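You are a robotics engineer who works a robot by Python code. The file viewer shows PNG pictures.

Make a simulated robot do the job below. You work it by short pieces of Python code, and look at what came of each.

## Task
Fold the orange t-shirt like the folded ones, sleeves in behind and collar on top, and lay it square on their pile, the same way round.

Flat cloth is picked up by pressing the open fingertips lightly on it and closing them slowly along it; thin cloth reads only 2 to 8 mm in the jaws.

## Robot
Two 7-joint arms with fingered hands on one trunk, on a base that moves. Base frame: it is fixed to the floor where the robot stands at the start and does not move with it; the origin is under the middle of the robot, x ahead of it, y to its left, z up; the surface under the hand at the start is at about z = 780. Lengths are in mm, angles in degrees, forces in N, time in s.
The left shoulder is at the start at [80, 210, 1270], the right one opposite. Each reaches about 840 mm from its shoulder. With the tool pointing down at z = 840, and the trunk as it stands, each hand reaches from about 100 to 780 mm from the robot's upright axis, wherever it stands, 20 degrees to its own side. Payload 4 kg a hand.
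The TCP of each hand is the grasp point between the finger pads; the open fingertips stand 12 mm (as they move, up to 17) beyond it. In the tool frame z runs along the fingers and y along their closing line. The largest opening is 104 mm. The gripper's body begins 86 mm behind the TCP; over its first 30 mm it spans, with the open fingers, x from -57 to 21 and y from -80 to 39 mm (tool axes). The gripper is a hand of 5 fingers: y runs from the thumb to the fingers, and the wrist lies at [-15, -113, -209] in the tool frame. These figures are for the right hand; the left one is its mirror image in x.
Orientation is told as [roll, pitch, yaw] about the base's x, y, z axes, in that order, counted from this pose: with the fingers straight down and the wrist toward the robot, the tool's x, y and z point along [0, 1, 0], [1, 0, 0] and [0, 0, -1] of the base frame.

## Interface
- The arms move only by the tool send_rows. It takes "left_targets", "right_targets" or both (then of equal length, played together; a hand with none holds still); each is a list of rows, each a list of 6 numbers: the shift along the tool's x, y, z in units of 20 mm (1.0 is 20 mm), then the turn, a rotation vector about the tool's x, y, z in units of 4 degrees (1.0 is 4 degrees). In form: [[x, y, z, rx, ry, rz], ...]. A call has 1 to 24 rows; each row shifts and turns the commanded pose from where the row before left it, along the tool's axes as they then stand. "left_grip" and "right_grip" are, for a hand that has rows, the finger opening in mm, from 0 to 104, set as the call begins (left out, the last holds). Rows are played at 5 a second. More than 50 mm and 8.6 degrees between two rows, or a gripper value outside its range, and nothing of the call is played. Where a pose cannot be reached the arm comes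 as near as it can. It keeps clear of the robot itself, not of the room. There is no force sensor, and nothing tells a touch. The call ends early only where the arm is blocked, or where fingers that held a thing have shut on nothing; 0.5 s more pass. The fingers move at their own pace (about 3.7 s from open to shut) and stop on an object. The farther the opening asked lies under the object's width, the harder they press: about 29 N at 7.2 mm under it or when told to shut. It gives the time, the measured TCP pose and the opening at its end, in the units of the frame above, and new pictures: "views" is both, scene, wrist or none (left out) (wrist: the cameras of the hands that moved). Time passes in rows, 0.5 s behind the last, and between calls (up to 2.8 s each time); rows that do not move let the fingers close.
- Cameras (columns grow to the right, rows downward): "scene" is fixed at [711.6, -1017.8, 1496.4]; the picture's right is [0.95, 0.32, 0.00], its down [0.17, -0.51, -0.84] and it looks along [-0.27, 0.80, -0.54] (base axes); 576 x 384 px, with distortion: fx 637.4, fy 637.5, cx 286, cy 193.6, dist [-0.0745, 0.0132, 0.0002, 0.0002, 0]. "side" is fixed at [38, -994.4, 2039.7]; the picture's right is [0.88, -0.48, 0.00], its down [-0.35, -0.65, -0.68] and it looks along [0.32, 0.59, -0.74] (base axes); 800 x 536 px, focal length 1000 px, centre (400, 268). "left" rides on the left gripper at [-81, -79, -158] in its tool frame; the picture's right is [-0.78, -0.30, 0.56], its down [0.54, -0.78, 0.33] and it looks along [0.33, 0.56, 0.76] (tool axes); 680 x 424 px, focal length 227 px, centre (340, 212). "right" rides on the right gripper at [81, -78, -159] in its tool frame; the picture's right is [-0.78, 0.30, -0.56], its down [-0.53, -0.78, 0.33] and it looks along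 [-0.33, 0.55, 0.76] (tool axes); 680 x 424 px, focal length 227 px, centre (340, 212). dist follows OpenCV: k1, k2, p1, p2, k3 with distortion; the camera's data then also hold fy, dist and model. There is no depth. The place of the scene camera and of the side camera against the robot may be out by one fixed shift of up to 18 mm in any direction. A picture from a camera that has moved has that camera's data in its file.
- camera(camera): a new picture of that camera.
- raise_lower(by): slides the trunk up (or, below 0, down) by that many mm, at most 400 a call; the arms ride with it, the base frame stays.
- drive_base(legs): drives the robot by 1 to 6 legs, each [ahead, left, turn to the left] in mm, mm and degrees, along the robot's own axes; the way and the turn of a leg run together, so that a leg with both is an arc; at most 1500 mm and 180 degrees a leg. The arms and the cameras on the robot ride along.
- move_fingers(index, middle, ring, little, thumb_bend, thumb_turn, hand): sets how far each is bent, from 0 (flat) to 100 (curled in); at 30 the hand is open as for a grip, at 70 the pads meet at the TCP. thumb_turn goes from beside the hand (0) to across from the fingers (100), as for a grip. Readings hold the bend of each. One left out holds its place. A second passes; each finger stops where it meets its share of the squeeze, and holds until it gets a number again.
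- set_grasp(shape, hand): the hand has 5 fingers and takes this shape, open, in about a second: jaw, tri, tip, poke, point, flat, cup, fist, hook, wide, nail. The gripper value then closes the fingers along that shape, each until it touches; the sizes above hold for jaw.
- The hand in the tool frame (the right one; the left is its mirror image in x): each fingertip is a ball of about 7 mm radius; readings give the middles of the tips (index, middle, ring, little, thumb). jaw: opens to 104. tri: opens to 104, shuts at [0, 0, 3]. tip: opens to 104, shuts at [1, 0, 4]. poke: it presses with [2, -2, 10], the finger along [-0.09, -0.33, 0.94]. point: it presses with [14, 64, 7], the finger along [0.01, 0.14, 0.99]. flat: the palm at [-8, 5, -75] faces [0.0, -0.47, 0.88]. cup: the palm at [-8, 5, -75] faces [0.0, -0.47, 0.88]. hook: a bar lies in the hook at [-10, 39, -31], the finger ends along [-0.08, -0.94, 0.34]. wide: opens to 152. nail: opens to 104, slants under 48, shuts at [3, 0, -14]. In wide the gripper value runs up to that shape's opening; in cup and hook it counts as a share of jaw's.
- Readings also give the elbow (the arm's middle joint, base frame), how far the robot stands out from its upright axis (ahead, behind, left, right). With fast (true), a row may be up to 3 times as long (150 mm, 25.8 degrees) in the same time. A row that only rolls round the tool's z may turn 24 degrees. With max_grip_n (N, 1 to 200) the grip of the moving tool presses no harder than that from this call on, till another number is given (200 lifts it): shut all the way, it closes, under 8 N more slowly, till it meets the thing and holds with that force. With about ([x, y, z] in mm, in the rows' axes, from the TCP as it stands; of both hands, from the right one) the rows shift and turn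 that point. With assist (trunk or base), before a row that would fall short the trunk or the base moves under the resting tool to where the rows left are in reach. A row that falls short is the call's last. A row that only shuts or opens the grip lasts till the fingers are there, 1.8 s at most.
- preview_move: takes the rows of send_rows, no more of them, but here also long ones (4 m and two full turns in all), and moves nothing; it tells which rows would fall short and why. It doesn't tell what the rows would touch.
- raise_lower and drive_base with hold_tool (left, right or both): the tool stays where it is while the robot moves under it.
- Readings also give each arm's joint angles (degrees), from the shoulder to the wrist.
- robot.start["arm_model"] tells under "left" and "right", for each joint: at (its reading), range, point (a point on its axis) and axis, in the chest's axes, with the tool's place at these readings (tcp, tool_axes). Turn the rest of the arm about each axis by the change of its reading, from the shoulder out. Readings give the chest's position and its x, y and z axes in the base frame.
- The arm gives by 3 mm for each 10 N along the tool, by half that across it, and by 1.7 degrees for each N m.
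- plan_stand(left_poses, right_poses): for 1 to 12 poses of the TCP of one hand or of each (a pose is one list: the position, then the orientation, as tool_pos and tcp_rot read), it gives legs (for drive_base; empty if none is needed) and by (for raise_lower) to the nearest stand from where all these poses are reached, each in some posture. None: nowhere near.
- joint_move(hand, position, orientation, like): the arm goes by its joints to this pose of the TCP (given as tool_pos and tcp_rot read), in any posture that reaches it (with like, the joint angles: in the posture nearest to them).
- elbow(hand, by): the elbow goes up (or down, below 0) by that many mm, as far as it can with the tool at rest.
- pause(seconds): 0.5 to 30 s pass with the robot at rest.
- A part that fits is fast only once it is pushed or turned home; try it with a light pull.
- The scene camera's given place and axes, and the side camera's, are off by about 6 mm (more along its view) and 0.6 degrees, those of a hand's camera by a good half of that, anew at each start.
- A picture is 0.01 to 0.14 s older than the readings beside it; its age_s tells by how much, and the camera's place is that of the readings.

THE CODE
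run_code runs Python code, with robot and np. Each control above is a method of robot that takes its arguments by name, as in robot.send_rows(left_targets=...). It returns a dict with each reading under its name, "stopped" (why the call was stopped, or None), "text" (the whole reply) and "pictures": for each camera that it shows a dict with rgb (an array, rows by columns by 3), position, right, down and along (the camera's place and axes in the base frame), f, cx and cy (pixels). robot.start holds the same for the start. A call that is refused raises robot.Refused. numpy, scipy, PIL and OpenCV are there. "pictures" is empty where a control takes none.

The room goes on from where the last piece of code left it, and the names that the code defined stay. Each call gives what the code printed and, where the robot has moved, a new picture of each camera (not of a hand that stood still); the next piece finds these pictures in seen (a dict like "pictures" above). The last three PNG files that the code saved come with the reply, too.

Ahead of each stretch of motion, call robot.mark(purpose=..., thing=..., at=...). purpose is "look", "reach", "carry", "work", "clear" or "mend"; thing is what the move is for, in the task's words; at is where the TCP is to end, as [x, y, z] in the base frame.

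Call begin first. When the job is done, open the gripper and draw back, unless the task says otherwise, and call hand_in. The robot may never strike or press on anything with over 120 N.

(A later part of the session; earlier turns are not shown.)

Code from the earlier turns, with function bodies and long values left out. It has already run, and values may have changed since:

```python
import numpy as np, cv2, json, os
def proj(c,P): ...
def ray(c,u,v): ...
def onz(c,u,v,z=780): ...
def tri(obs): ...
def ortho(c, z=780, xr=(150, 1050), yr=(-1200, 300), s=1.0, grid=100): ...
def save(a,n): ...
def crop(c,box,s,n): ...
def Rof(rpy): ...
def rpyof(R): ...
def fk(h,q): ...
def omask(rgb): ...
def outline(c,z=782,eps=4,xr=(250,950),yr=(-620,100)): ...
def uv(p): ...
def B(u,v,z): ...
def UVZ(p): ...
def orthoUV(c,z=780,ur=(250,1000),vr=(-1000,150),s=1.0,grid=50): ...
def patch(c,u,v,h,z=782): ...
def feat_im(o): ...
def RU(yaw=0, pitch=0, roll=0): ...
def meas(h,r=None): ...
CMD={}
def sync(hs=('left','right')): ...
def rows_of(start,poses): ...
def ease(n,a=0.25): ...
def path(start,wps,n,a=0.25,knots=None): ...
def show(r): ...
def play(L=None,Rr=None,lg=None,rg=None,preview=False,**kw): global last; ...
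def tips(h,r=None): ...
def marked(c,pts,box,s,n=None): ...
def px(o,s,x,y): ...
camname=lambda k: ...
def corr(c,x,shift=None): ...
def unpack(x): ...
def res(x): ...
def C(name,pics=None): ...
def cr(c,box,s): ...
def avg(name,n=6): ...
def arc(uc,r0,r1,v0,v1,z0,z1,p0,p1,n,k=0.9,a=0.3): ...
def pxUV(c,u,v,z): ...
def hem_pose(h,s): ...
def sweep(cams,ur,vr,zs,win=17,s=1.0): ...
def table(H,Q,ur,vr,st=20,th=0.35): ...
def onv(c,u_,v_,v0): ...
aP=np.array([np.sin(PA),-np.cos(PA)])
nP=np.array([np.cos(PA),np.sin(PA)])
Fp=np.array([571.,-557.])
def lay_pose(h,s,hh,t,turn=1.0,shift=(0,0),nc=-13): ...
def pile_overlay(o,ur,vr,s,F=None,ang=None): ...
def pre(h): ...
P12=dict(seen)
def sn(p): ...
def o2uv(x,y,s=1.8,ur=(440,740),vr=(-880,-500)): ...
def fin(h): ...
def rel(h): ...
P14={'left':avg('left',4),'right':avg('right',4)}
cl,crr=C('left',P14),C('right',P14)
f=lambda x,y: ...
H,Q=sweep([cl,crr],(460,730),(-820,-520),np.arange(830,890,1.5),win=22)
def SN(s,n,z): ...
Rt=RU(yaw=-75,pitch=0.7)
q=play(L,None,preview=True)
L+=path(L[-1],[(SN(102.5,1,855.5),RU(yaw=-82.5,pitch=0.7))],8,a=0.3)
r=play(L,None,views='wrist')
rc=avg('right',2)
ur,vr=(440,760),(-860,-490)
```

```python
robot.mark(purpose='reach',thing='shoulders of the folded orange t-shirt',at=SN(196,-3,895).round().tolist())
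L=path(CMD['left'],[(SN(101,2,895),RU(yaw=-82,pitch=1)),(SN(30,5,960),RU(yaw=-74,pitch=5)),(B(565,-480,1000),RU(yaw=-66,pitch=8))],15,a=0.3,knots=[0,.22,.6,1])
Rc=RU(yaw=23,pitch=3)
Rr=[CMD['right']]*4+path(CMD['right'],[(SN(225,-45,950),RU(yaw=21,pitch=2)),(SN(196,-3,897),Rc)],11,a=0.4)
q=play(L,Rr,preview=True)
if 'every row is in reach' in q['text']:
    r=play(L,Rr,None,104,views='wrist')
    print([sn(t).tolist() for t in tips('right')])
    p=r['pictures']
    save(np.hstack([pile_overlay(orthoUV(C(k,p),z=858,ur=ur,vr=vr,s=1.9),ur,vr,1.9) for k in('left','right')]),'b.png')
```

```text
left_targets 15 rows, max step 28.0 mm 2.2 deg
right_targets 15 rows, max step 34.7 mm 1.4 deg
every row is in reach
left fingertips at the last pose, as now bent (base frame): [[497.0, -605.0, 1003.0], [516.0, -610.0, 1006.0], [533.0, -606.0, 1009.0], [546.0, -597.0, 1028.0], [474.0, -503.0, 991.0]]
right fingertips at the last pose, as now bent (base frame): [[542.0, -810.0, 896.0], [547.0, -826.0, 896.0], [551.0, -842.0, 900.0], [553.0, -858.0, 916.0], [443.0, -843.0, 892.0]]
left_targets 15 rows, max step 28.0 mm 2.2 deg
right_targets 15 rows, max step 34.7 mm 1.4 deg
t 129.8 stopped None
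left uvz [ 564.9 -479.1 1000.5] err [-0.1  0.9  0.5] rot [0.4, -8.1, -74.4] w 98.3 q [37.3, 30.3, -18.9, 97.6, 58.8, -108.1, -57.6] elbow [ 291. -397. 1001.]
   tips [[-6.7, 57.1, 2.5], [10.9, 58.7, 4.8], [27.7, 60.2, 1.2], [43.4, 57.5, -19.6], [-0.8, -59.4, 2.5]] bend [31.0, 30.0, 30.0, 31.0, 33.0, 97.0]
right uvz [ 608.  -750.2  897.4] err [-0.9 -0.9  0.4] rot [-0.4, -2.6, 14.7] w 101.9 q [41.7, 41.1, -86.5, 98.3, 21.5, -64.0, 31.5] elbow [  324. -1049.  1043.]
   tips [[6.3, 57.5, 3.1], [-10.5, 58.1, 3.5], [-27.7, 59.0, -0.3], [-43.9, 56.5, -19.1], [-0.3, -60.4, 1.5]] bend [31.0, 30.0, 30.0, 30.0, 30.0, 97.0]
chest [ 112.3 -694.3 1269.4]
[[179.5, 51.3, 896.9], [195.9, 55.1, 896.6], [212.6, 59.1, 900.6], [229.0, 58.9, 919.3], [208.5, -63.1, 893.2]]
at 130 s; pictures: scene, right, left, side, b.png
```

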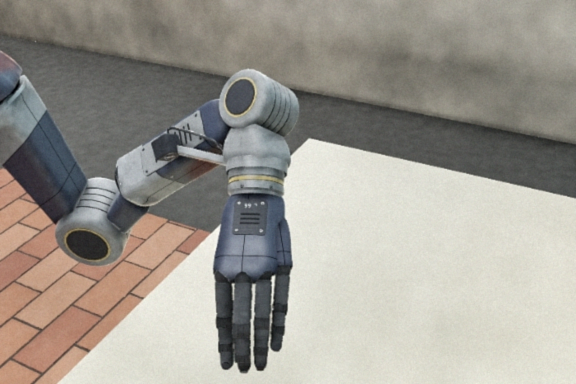

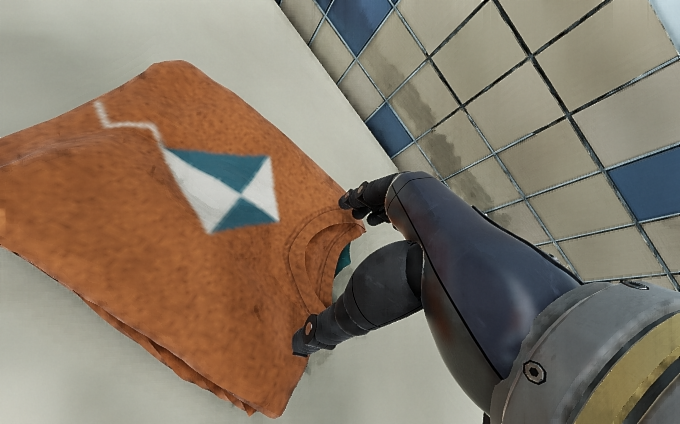

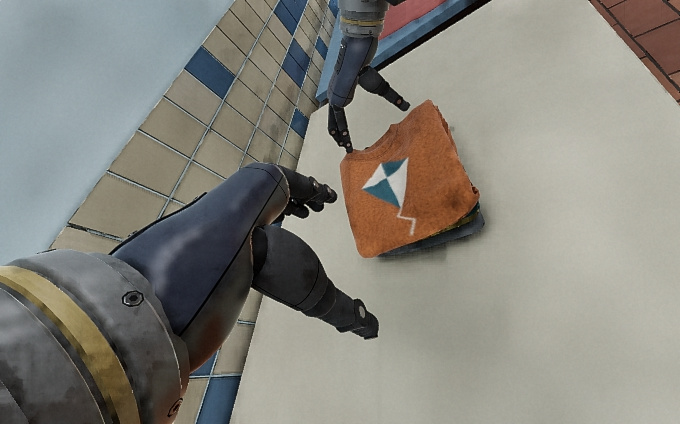

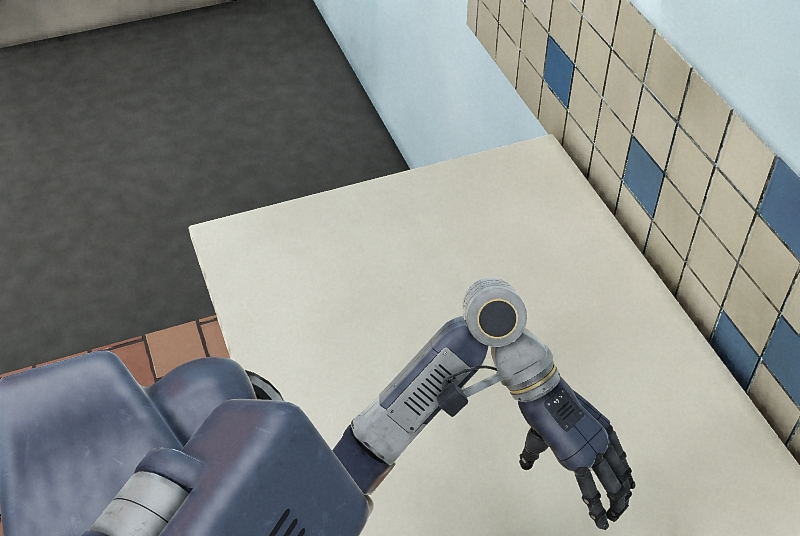

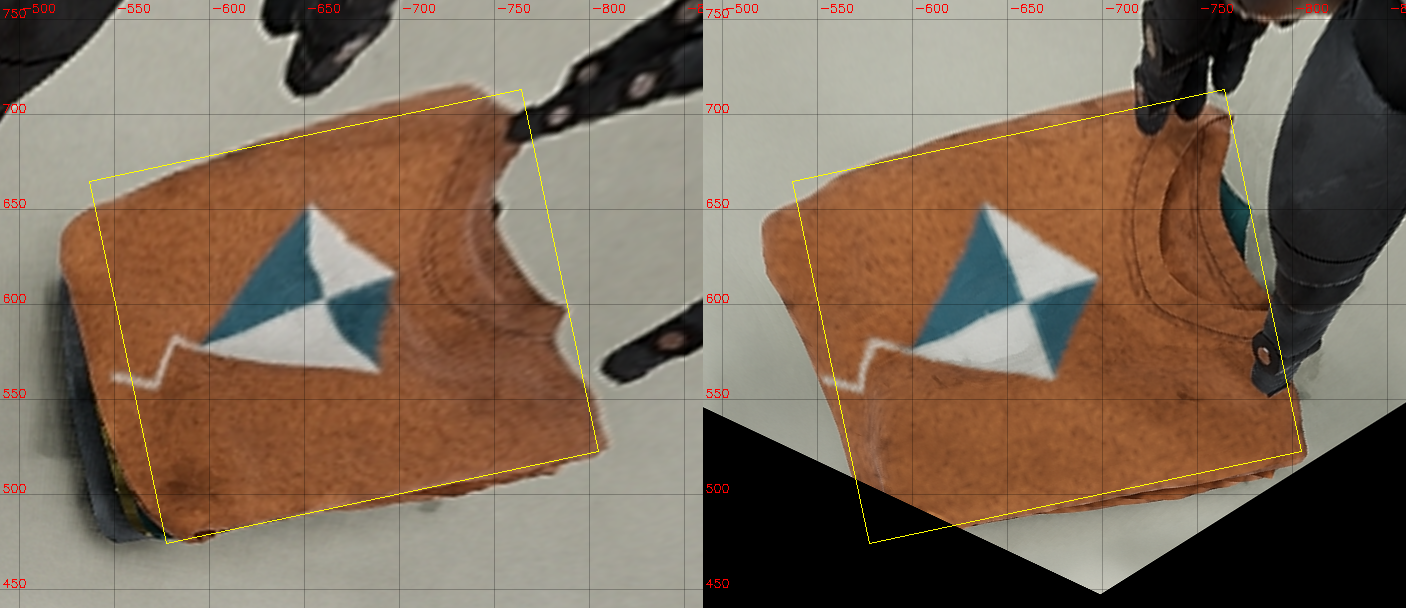

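```python
robot.mark(purpose='reach',thing='shoulders of the folded orange t-shirt',at=SN(193,4,855).round().tolist())
Rc=RU(yaw=23,pitch=3)
Rr=path(CMD['right'],[(SN(193,4,878),Rc),(SN(193,4,854),Rc)],6,a=0.45)
r=play(None,Rr,views='wrist')
print([sn(t).tolist() for t in tips('right')])
lc=avg('left',2);save(cr(lc,(310,60,500,270),5),'a.png')
```

```text
right_targets 6 rows, max step 12.1 mm 0.0 deg
t 131.6 stopped None
left uvz [ 564.8 -479.2 1000.8] err [-0.2  0.8  0.8] rot [0.4, -8.0, -74.3] w 98.3 q [37.2, 30.4, -18.9, 97.4, 58.8, -108.0, -57.6] elbow [ 292. -397. 1001.]
   tips [[-6.7, 57.1, 2.5], [10.9, 58.7, 4.8], [27.7, 60.2, 1.2], [43.4, 57.5, -19.6], [-0.8, -59.4, 2.5]] bend [31.0, 30.0, 30.0, 31.0, 33.0, 97.0]
right uvz [ 614.9 -744.9  859.1] err [-0.2  0.   5.1] rot [-0.4, -3.0, 15.0] w 100.3 q [41.0, 38.0, -87.8, 91.9, 18.6, -57.2, 30.5] elbow [  316. -1039.  1033.]
   tips [[6.3, 57.5, 3.1], [-10.5, 58.1, 3.5], [-27.7, 59.0, -0.3], [-43.9, 56.5, -19.1], [-0.1, -60.6, 2.1]] bend [31.0, 30.0, 30.0, 30.0, 24.0, 97.0]
chest [ 111.3 -694.2 1269.5]
[[175.5, 59.1, 859.0], [191.9, 63.0, 858.7], [208.6, 67.0, 862.7], [225.0, 66.8, 881.4], [204.9, -55.4, 853.8]]
at 132 s; pictures: scene, right, side, a.png
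```

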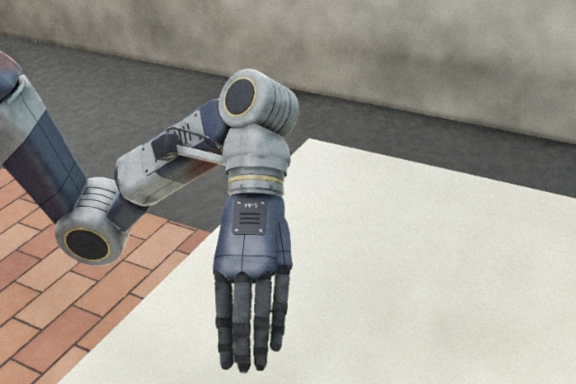

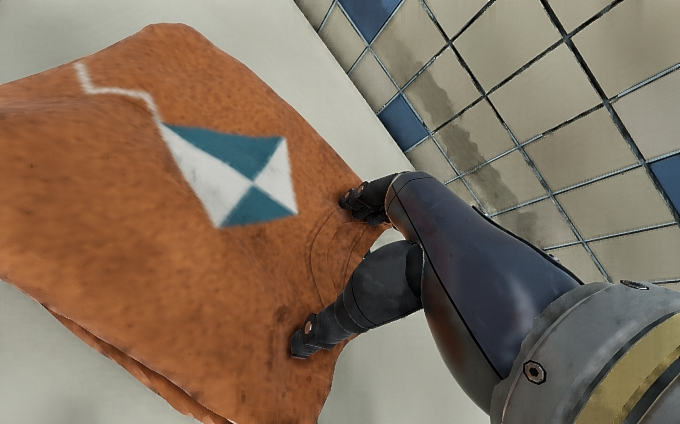

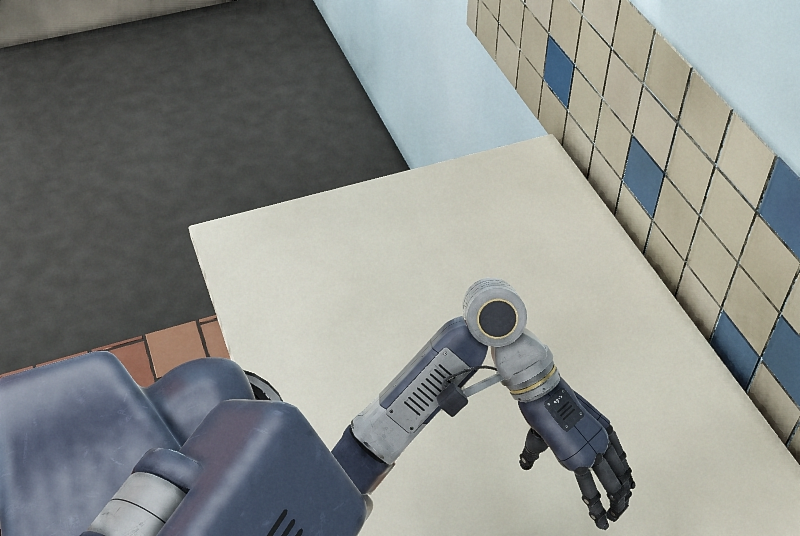

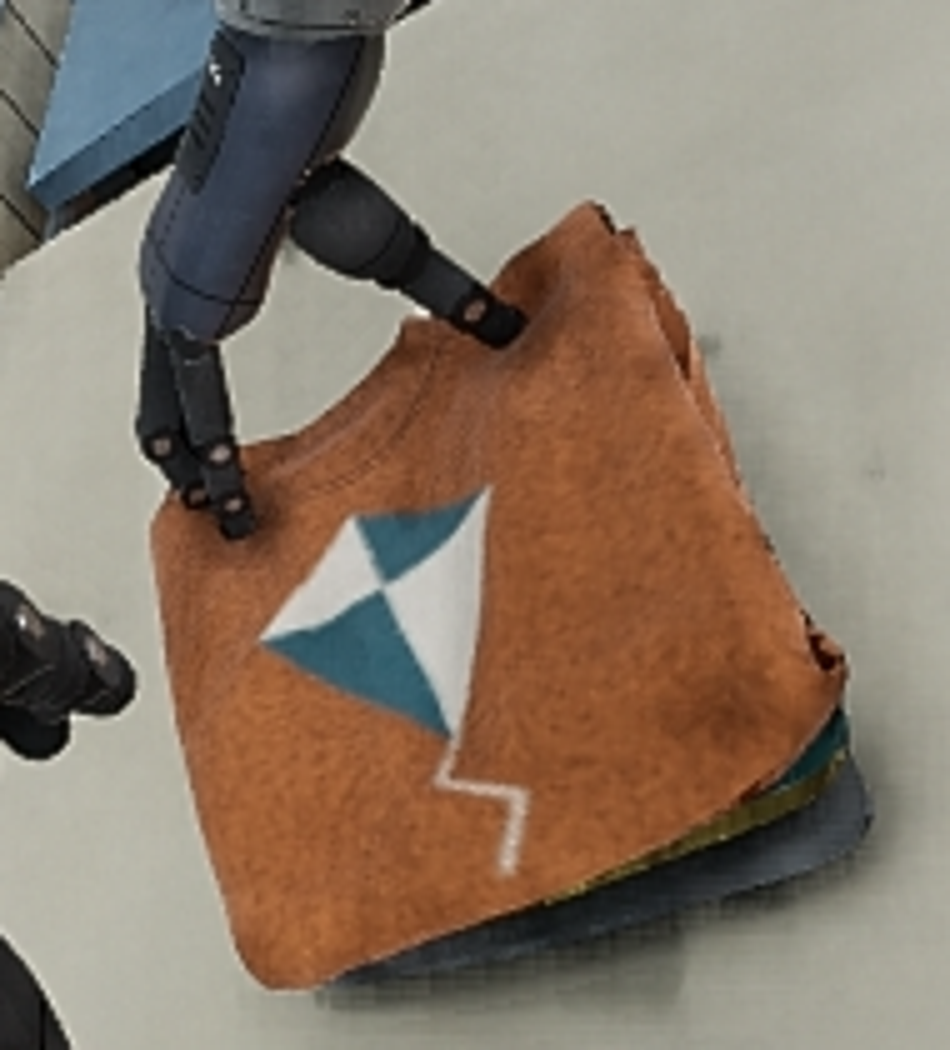

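```python
robot.mark(purpose='work',thing='collar of the folded orange t-shirt, to centre it',at=SN(194,-17,858).round().tolist())
Rr=path(CMD['right'],[(SN(193,4,857.3),RU(yaw=23,pitch=1.8))],2,a=0.4)
Rr+=path(Rr[-1],[(SN(194,-17,857.3),RU(yaw=18,pitch=1.8))],9,a=0.3)
r=play(None,Rr,views='wrist')
print([sn(t).tolist() for t in tips('right')])
lc=avg('left',2);save(cr(lc,(310,60,500,270),5),'a.png')
save(np.hstack([pile_overlay(orthoUV(c,z=858,ur=ur,vr=vr,s=1.9),ur,vr,1.9) for c in(C('left',{'left':lc}),C('right',r['pictures']))]),'b.png')
```

```text
right_targets 11 rows, max step 3.3 mm 0.8 deg
t 134.4 stopped None
left uvz [ 565.1 -479.1 1000.9] err [0.1 0.9 0.9] rot [0.4, -8.0, -74.3] w 98.3 q [37.2, 30.5, -18.9, 97.6, 58.9, -108.2, -57.4] elbow [ 292. -397. 1001.]
   tips [[-6.7, 57.1, 2.5], [10.9, 58.7, 4.8], [27.7, 60.2, 1.2], [43.4, 57.5, -19.6], [-0.8, -59.4, 2.5]] bend [31.0, 30.0, 30.0, 31.0, 33.0, 97.0]
right uvz [ 595.3 -750.6  859.1] err [ 0.6 -0.3  1.8] rot [-0.4, -1.9, 10.3] w 97.9 q [43.9, 35.0, -90.1, 96.2, 13.0, -62.3, 35.8] elbow [  301. -1037.  1023.]
   tips [[4.5, 50.0, 5.1], [-10.3, 58.3, 4.0], [-27.7, 59.0, -0.3], [-43.9, 56.5, -19.1], [0.4, -64.9, -0.5]] bend [36.0, 31.0, 30.0, 30.0, 6.0, 98.0]
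chest [ 112.2 -694.2 1268.6]
[[184.2, 32.8, 855.6], [198.0, 42.7, 857.1], [215.2, 45.2, 861.5], [231.5, 44.0, 880.4], [201.5, -81.0, 857.4]]
at 136 s; pictures: scene, right, side, a.png, b.png
```

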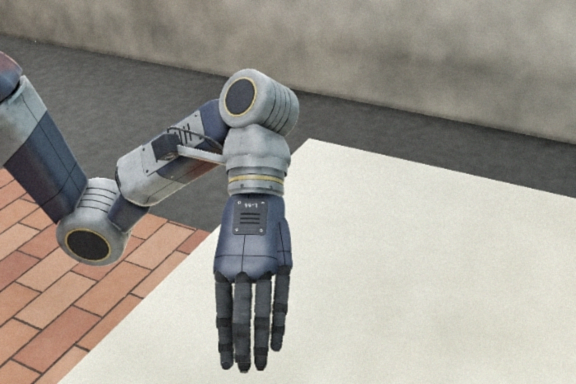

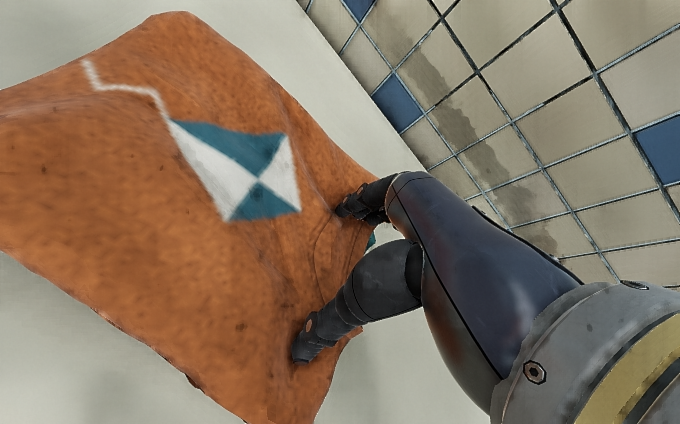

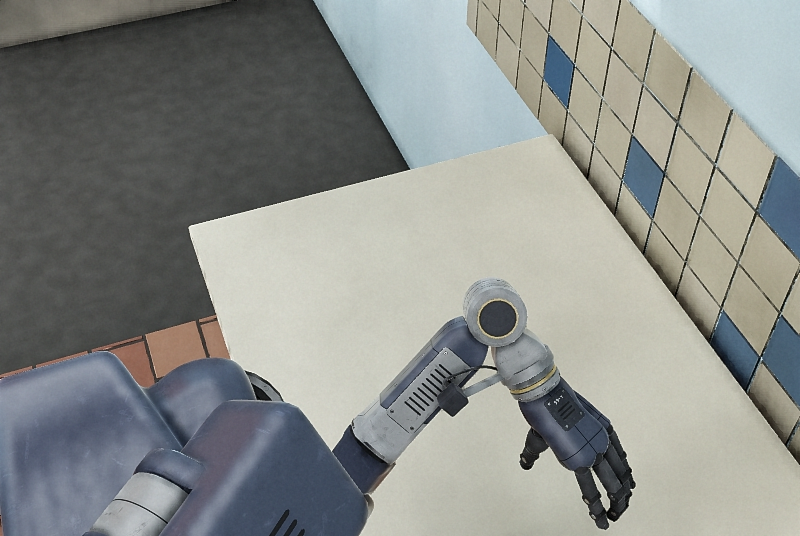

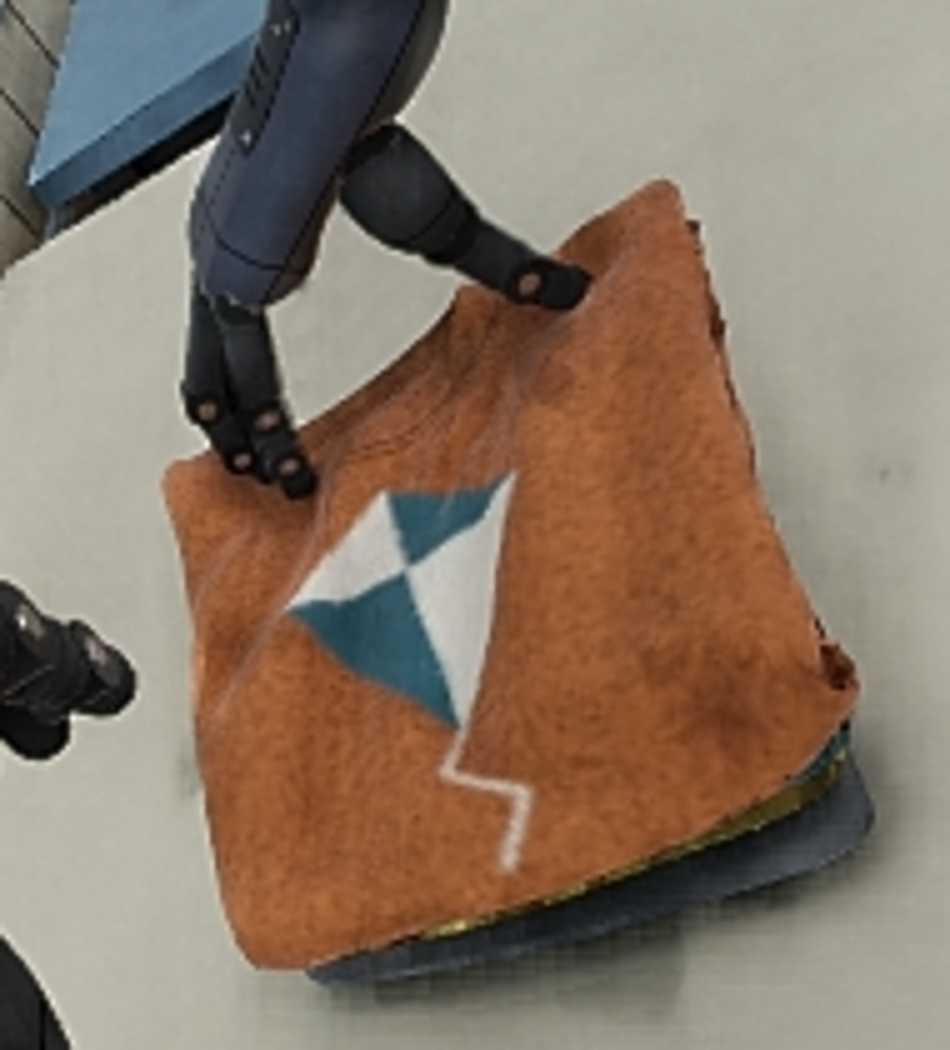

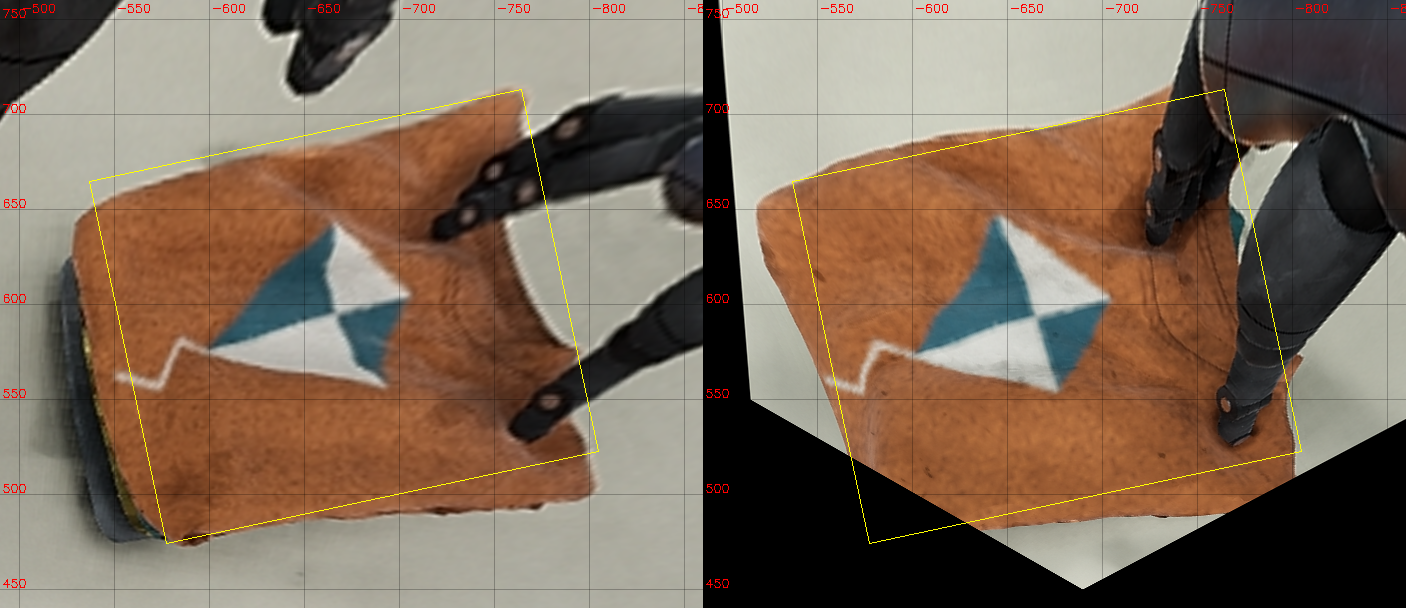

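```python
robot.mark(purpose='clear',thing='folded orange t-shirt',at=B(470,-850,1010).round().tolist())
Rr=path(CMD['right'],[(SN(194,-16,872),RU(yaw=18,pitch=1.8)),(SN(197,-20,910),RU(yaw=18,pitch=1.5)),(B(530,-805,975),RU(yaw=16,pitch=1)),(B(470,-850,1010),RU(yaw=15))],14,a=0.3,knots=[0,.12,.3,.65,1])
r=play(None,Rr,views='wrist')
P15={'left':avg('left',4),'right':avg('right',4)}
cl,crr=C('left',P15),C('right',P15)
save(cr(P15['right'],(80,35,335,265),4.5),'a.png');save(cr(P15['left'],(325,80,505,270),5),'c.png')
save(np.hstack([pile_overlay(orthoUV(c,z=858,ur=ur,vr=vr,s=1.9),ur,vr,1.9) for c in(cl,crr)]),'b.png')
```

```text
right_targets 14 rows, max step 34.2 mm 0.6 deg
t 140.2 stopped None
left uvz [ 565.1 -479.5 1001. ] err [0.1 0.5 1. ] rot [0.4, -8.0, -74.3] w 98.3 q [37.2, 30.5, -18.9, 97.5, 58.8, -108.1, -57.5] elbow [ 292. -397. 1001.]
   tips [[-6.7, 57.1, 2.5], [10.9, 58.7, 4.8], [27.7, 60.2, 1.2], [43.4, 57.5, -19.6], [-0.8, -59.4, 2.5]] bend [31.0, 30.0, 30.0, 31.0, 33.0, 97.0]
right uvz [ 470.3 -850.  1011. ] err [ 0.3 -0.   1. ] rot [-0.2, 0.1, 7.0] w 98.5 q [72.2, 41.8, -89.9, 137.7, 30.6, -93.0, 31.5] elbow [  233. -1101.  1045.]
   tips [[5.7, 57.0, 2.6], [-10.7, 58.8, 3.7], [-27.7, 59.0, -0.3], [-43.9, 56.5, -19.1], [-0.1, -59.0, 1.6]] bend [31.0, 30.0, 30.0, 30.0, 14.0, 97.0]
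chest [ 111.7 -694.6 1268.9]
at 140 s; pictures: scene, right, side, a.png, c.png, b.png
```

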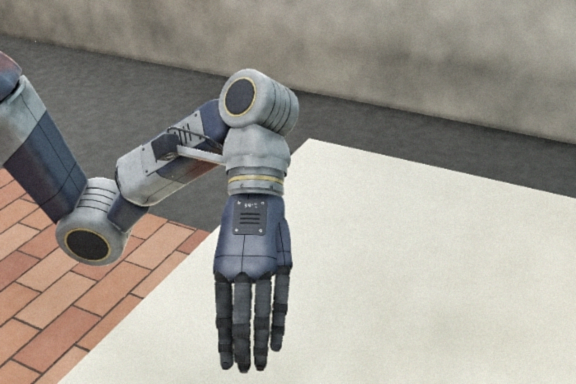

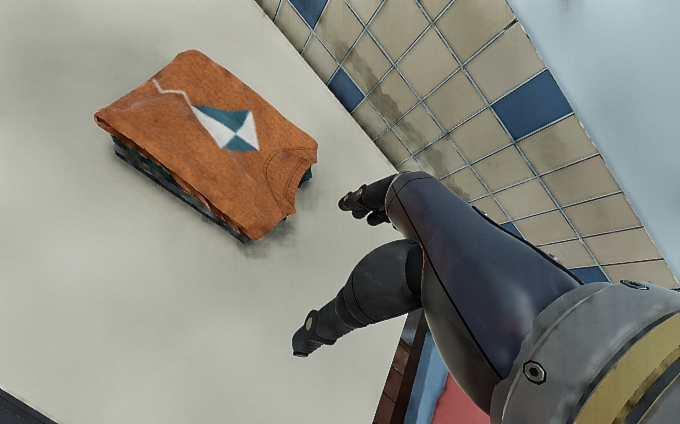

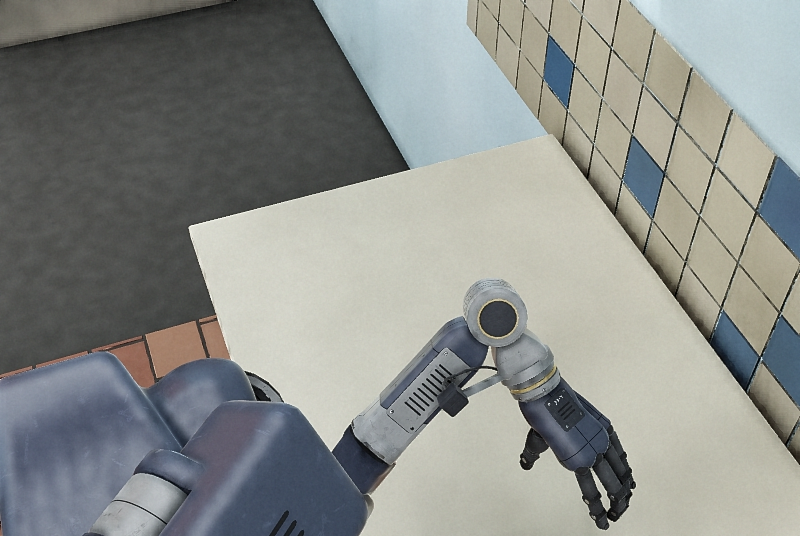

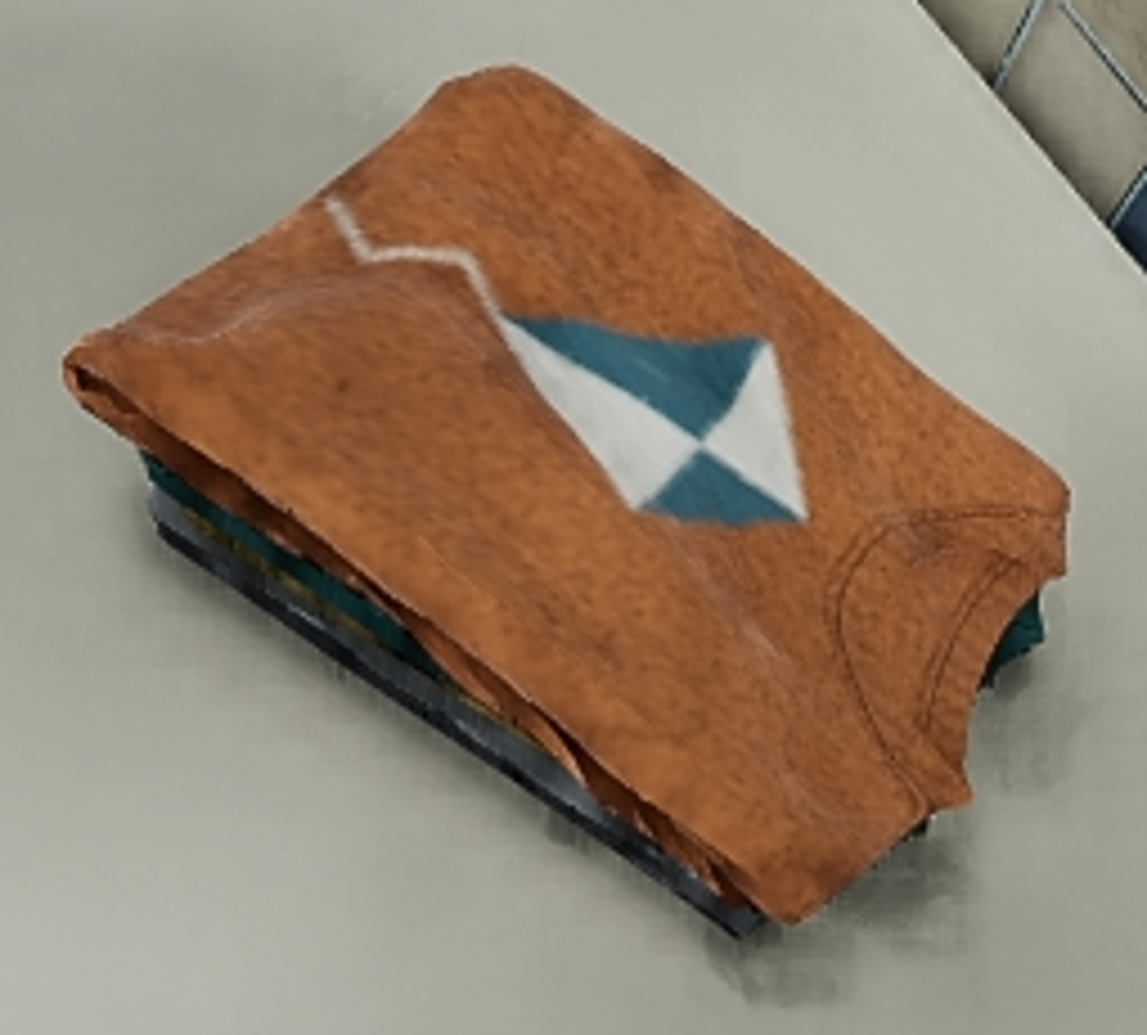

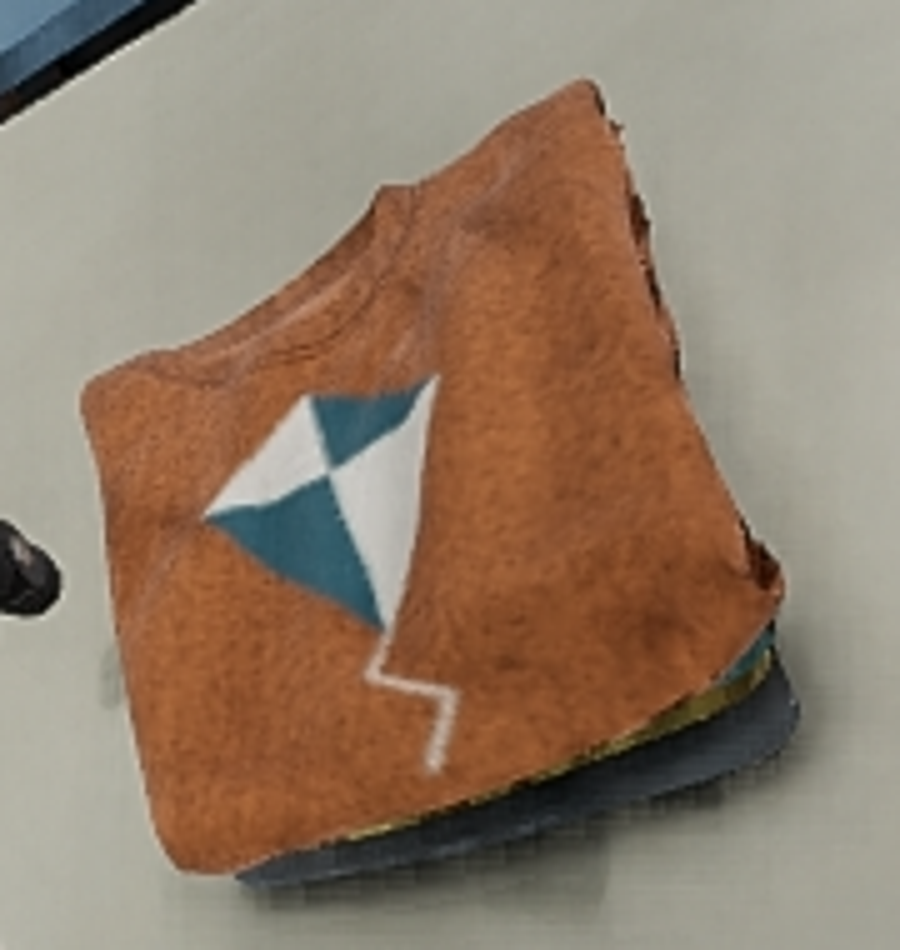

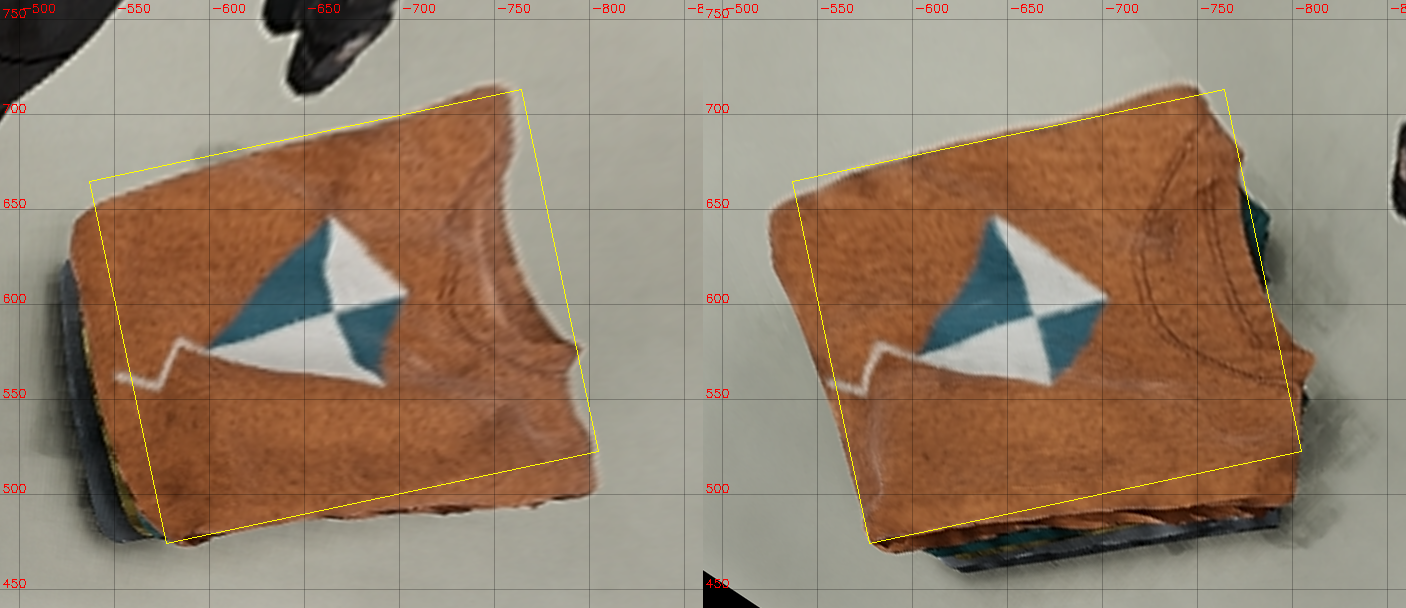

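```python
pts={}
for n,a,b in [('kite top',(407,297),(1108-703,298)),('kite tip',(208,349),(917-703,356)),('kite c',(333,311),(1036-703,314)),('neck near',(583,347),(1313-703,354)),('sh near',(596,490),(1294-703,498)),('sh far',(500,86),(1193-703,86)),('fold far',(76,220),(773-703,210)),('fold near',(186,544),(885-703,545))]:
    p,e=tri([(cl,*pxUV(cl,*f(*a),858)),(crr,*pxUV(crr,*f(*b),858))]);pts[n]=sn(p);print(n,sn(p),e)
d=pts['kite top']-pts['kite tip'];print('print vs pile axis',round(np.degrees(np.arctan2(d[1],d[0])),1))
o=orthoUV(cl,z=856,ur=(440,760),vr=(-860,-490),s=1,grid=0)
m=cv2.morphologyEx(omask(o),cv2.MORPH_OPEN,np.ones((3,3),np.uint8))
cn=max(cv2.findContours(m,cv2.RETR_EXTERNAL,cv2.CHAIN_APPROX_NONE)[0],key=cv2.contourArea)[:,0]
q=np.stack([760-cn[:,1],-490-cn[:,0]],1)-Fp;q=np.stack([q@aP,q@nP],1).astype(np.float32)
print('outline in pile frame (pile: 0..245, -99..96)',q.min(0),q.max(0),cv2.minAreaRect(q),'area',cv2.contourArea(q))
# has the pile moved? lowest shirt's corner now and before the laying
save(np.hstack([pile_overlay(orthoUV(c,z=786,ur=ur,vr=vr,s=1.9),ur,vr,1.9) for c in(C('right',P12),crr)]),'a.png')
```

```text
kite top [149.8   0.9 858.7] [0.3, 0.3]
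kite tip [ 43.8  -4.2 855.2] [1.4, 1.4]
kite c [110.9   1.7 857.7] [0.7, 0.7]
neck near [251.6 -42.4 846.2] [0.7, 0.7]
sh near [ 224.3 -120.4  858.7] [2.1, 2.1]
sh far [216.4  97.  861.8] [0.2, 0.2]
fold far [-11.3  77.8 860.5] [1.9, 1.9]
fold near [   8.9 -101.9  859.6] [0.4, 0.4]
print vs pile axis 2.8
outline in pile frame (pile: 0..245, -99..96) [ -19.808596 -120.11752 ] [234.25452 101.20353] ((106.28372955322266, -16.41527557373047), (252.11473083496094, 221.44407653808594), 3.624232053756714) area 46774.4999130025
at 140 s; pictures: a.png
```

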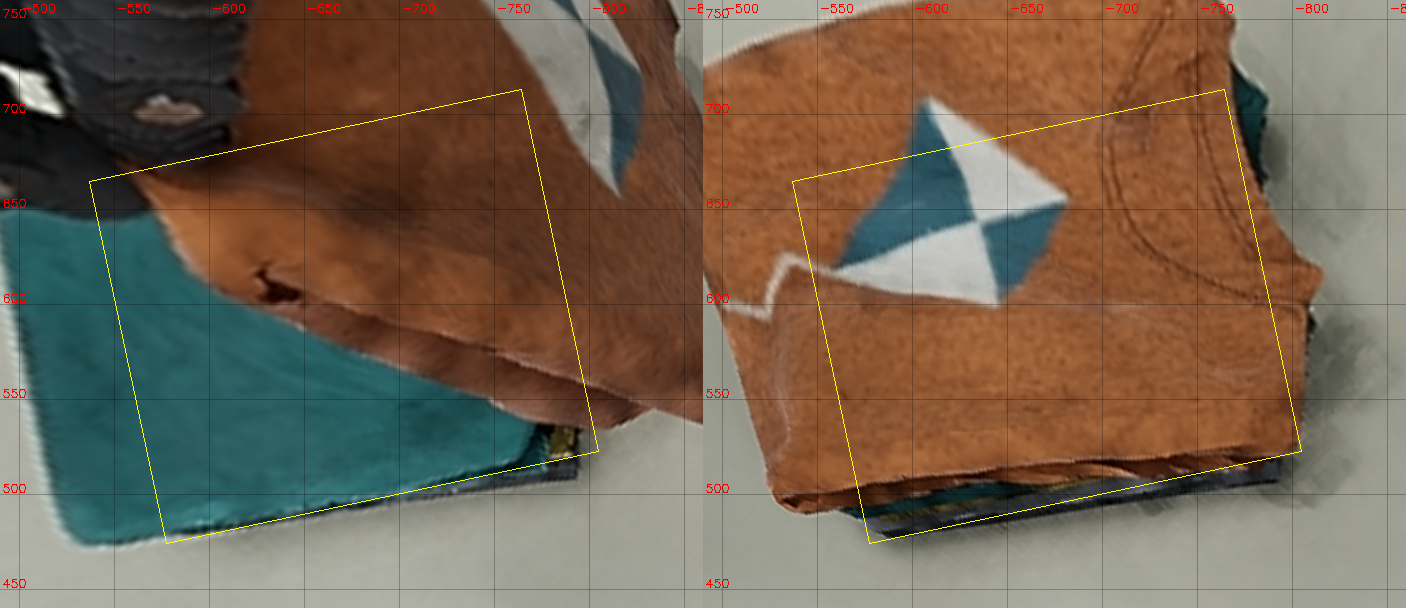

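Request:
hand_in()

```text
Handed in.
```

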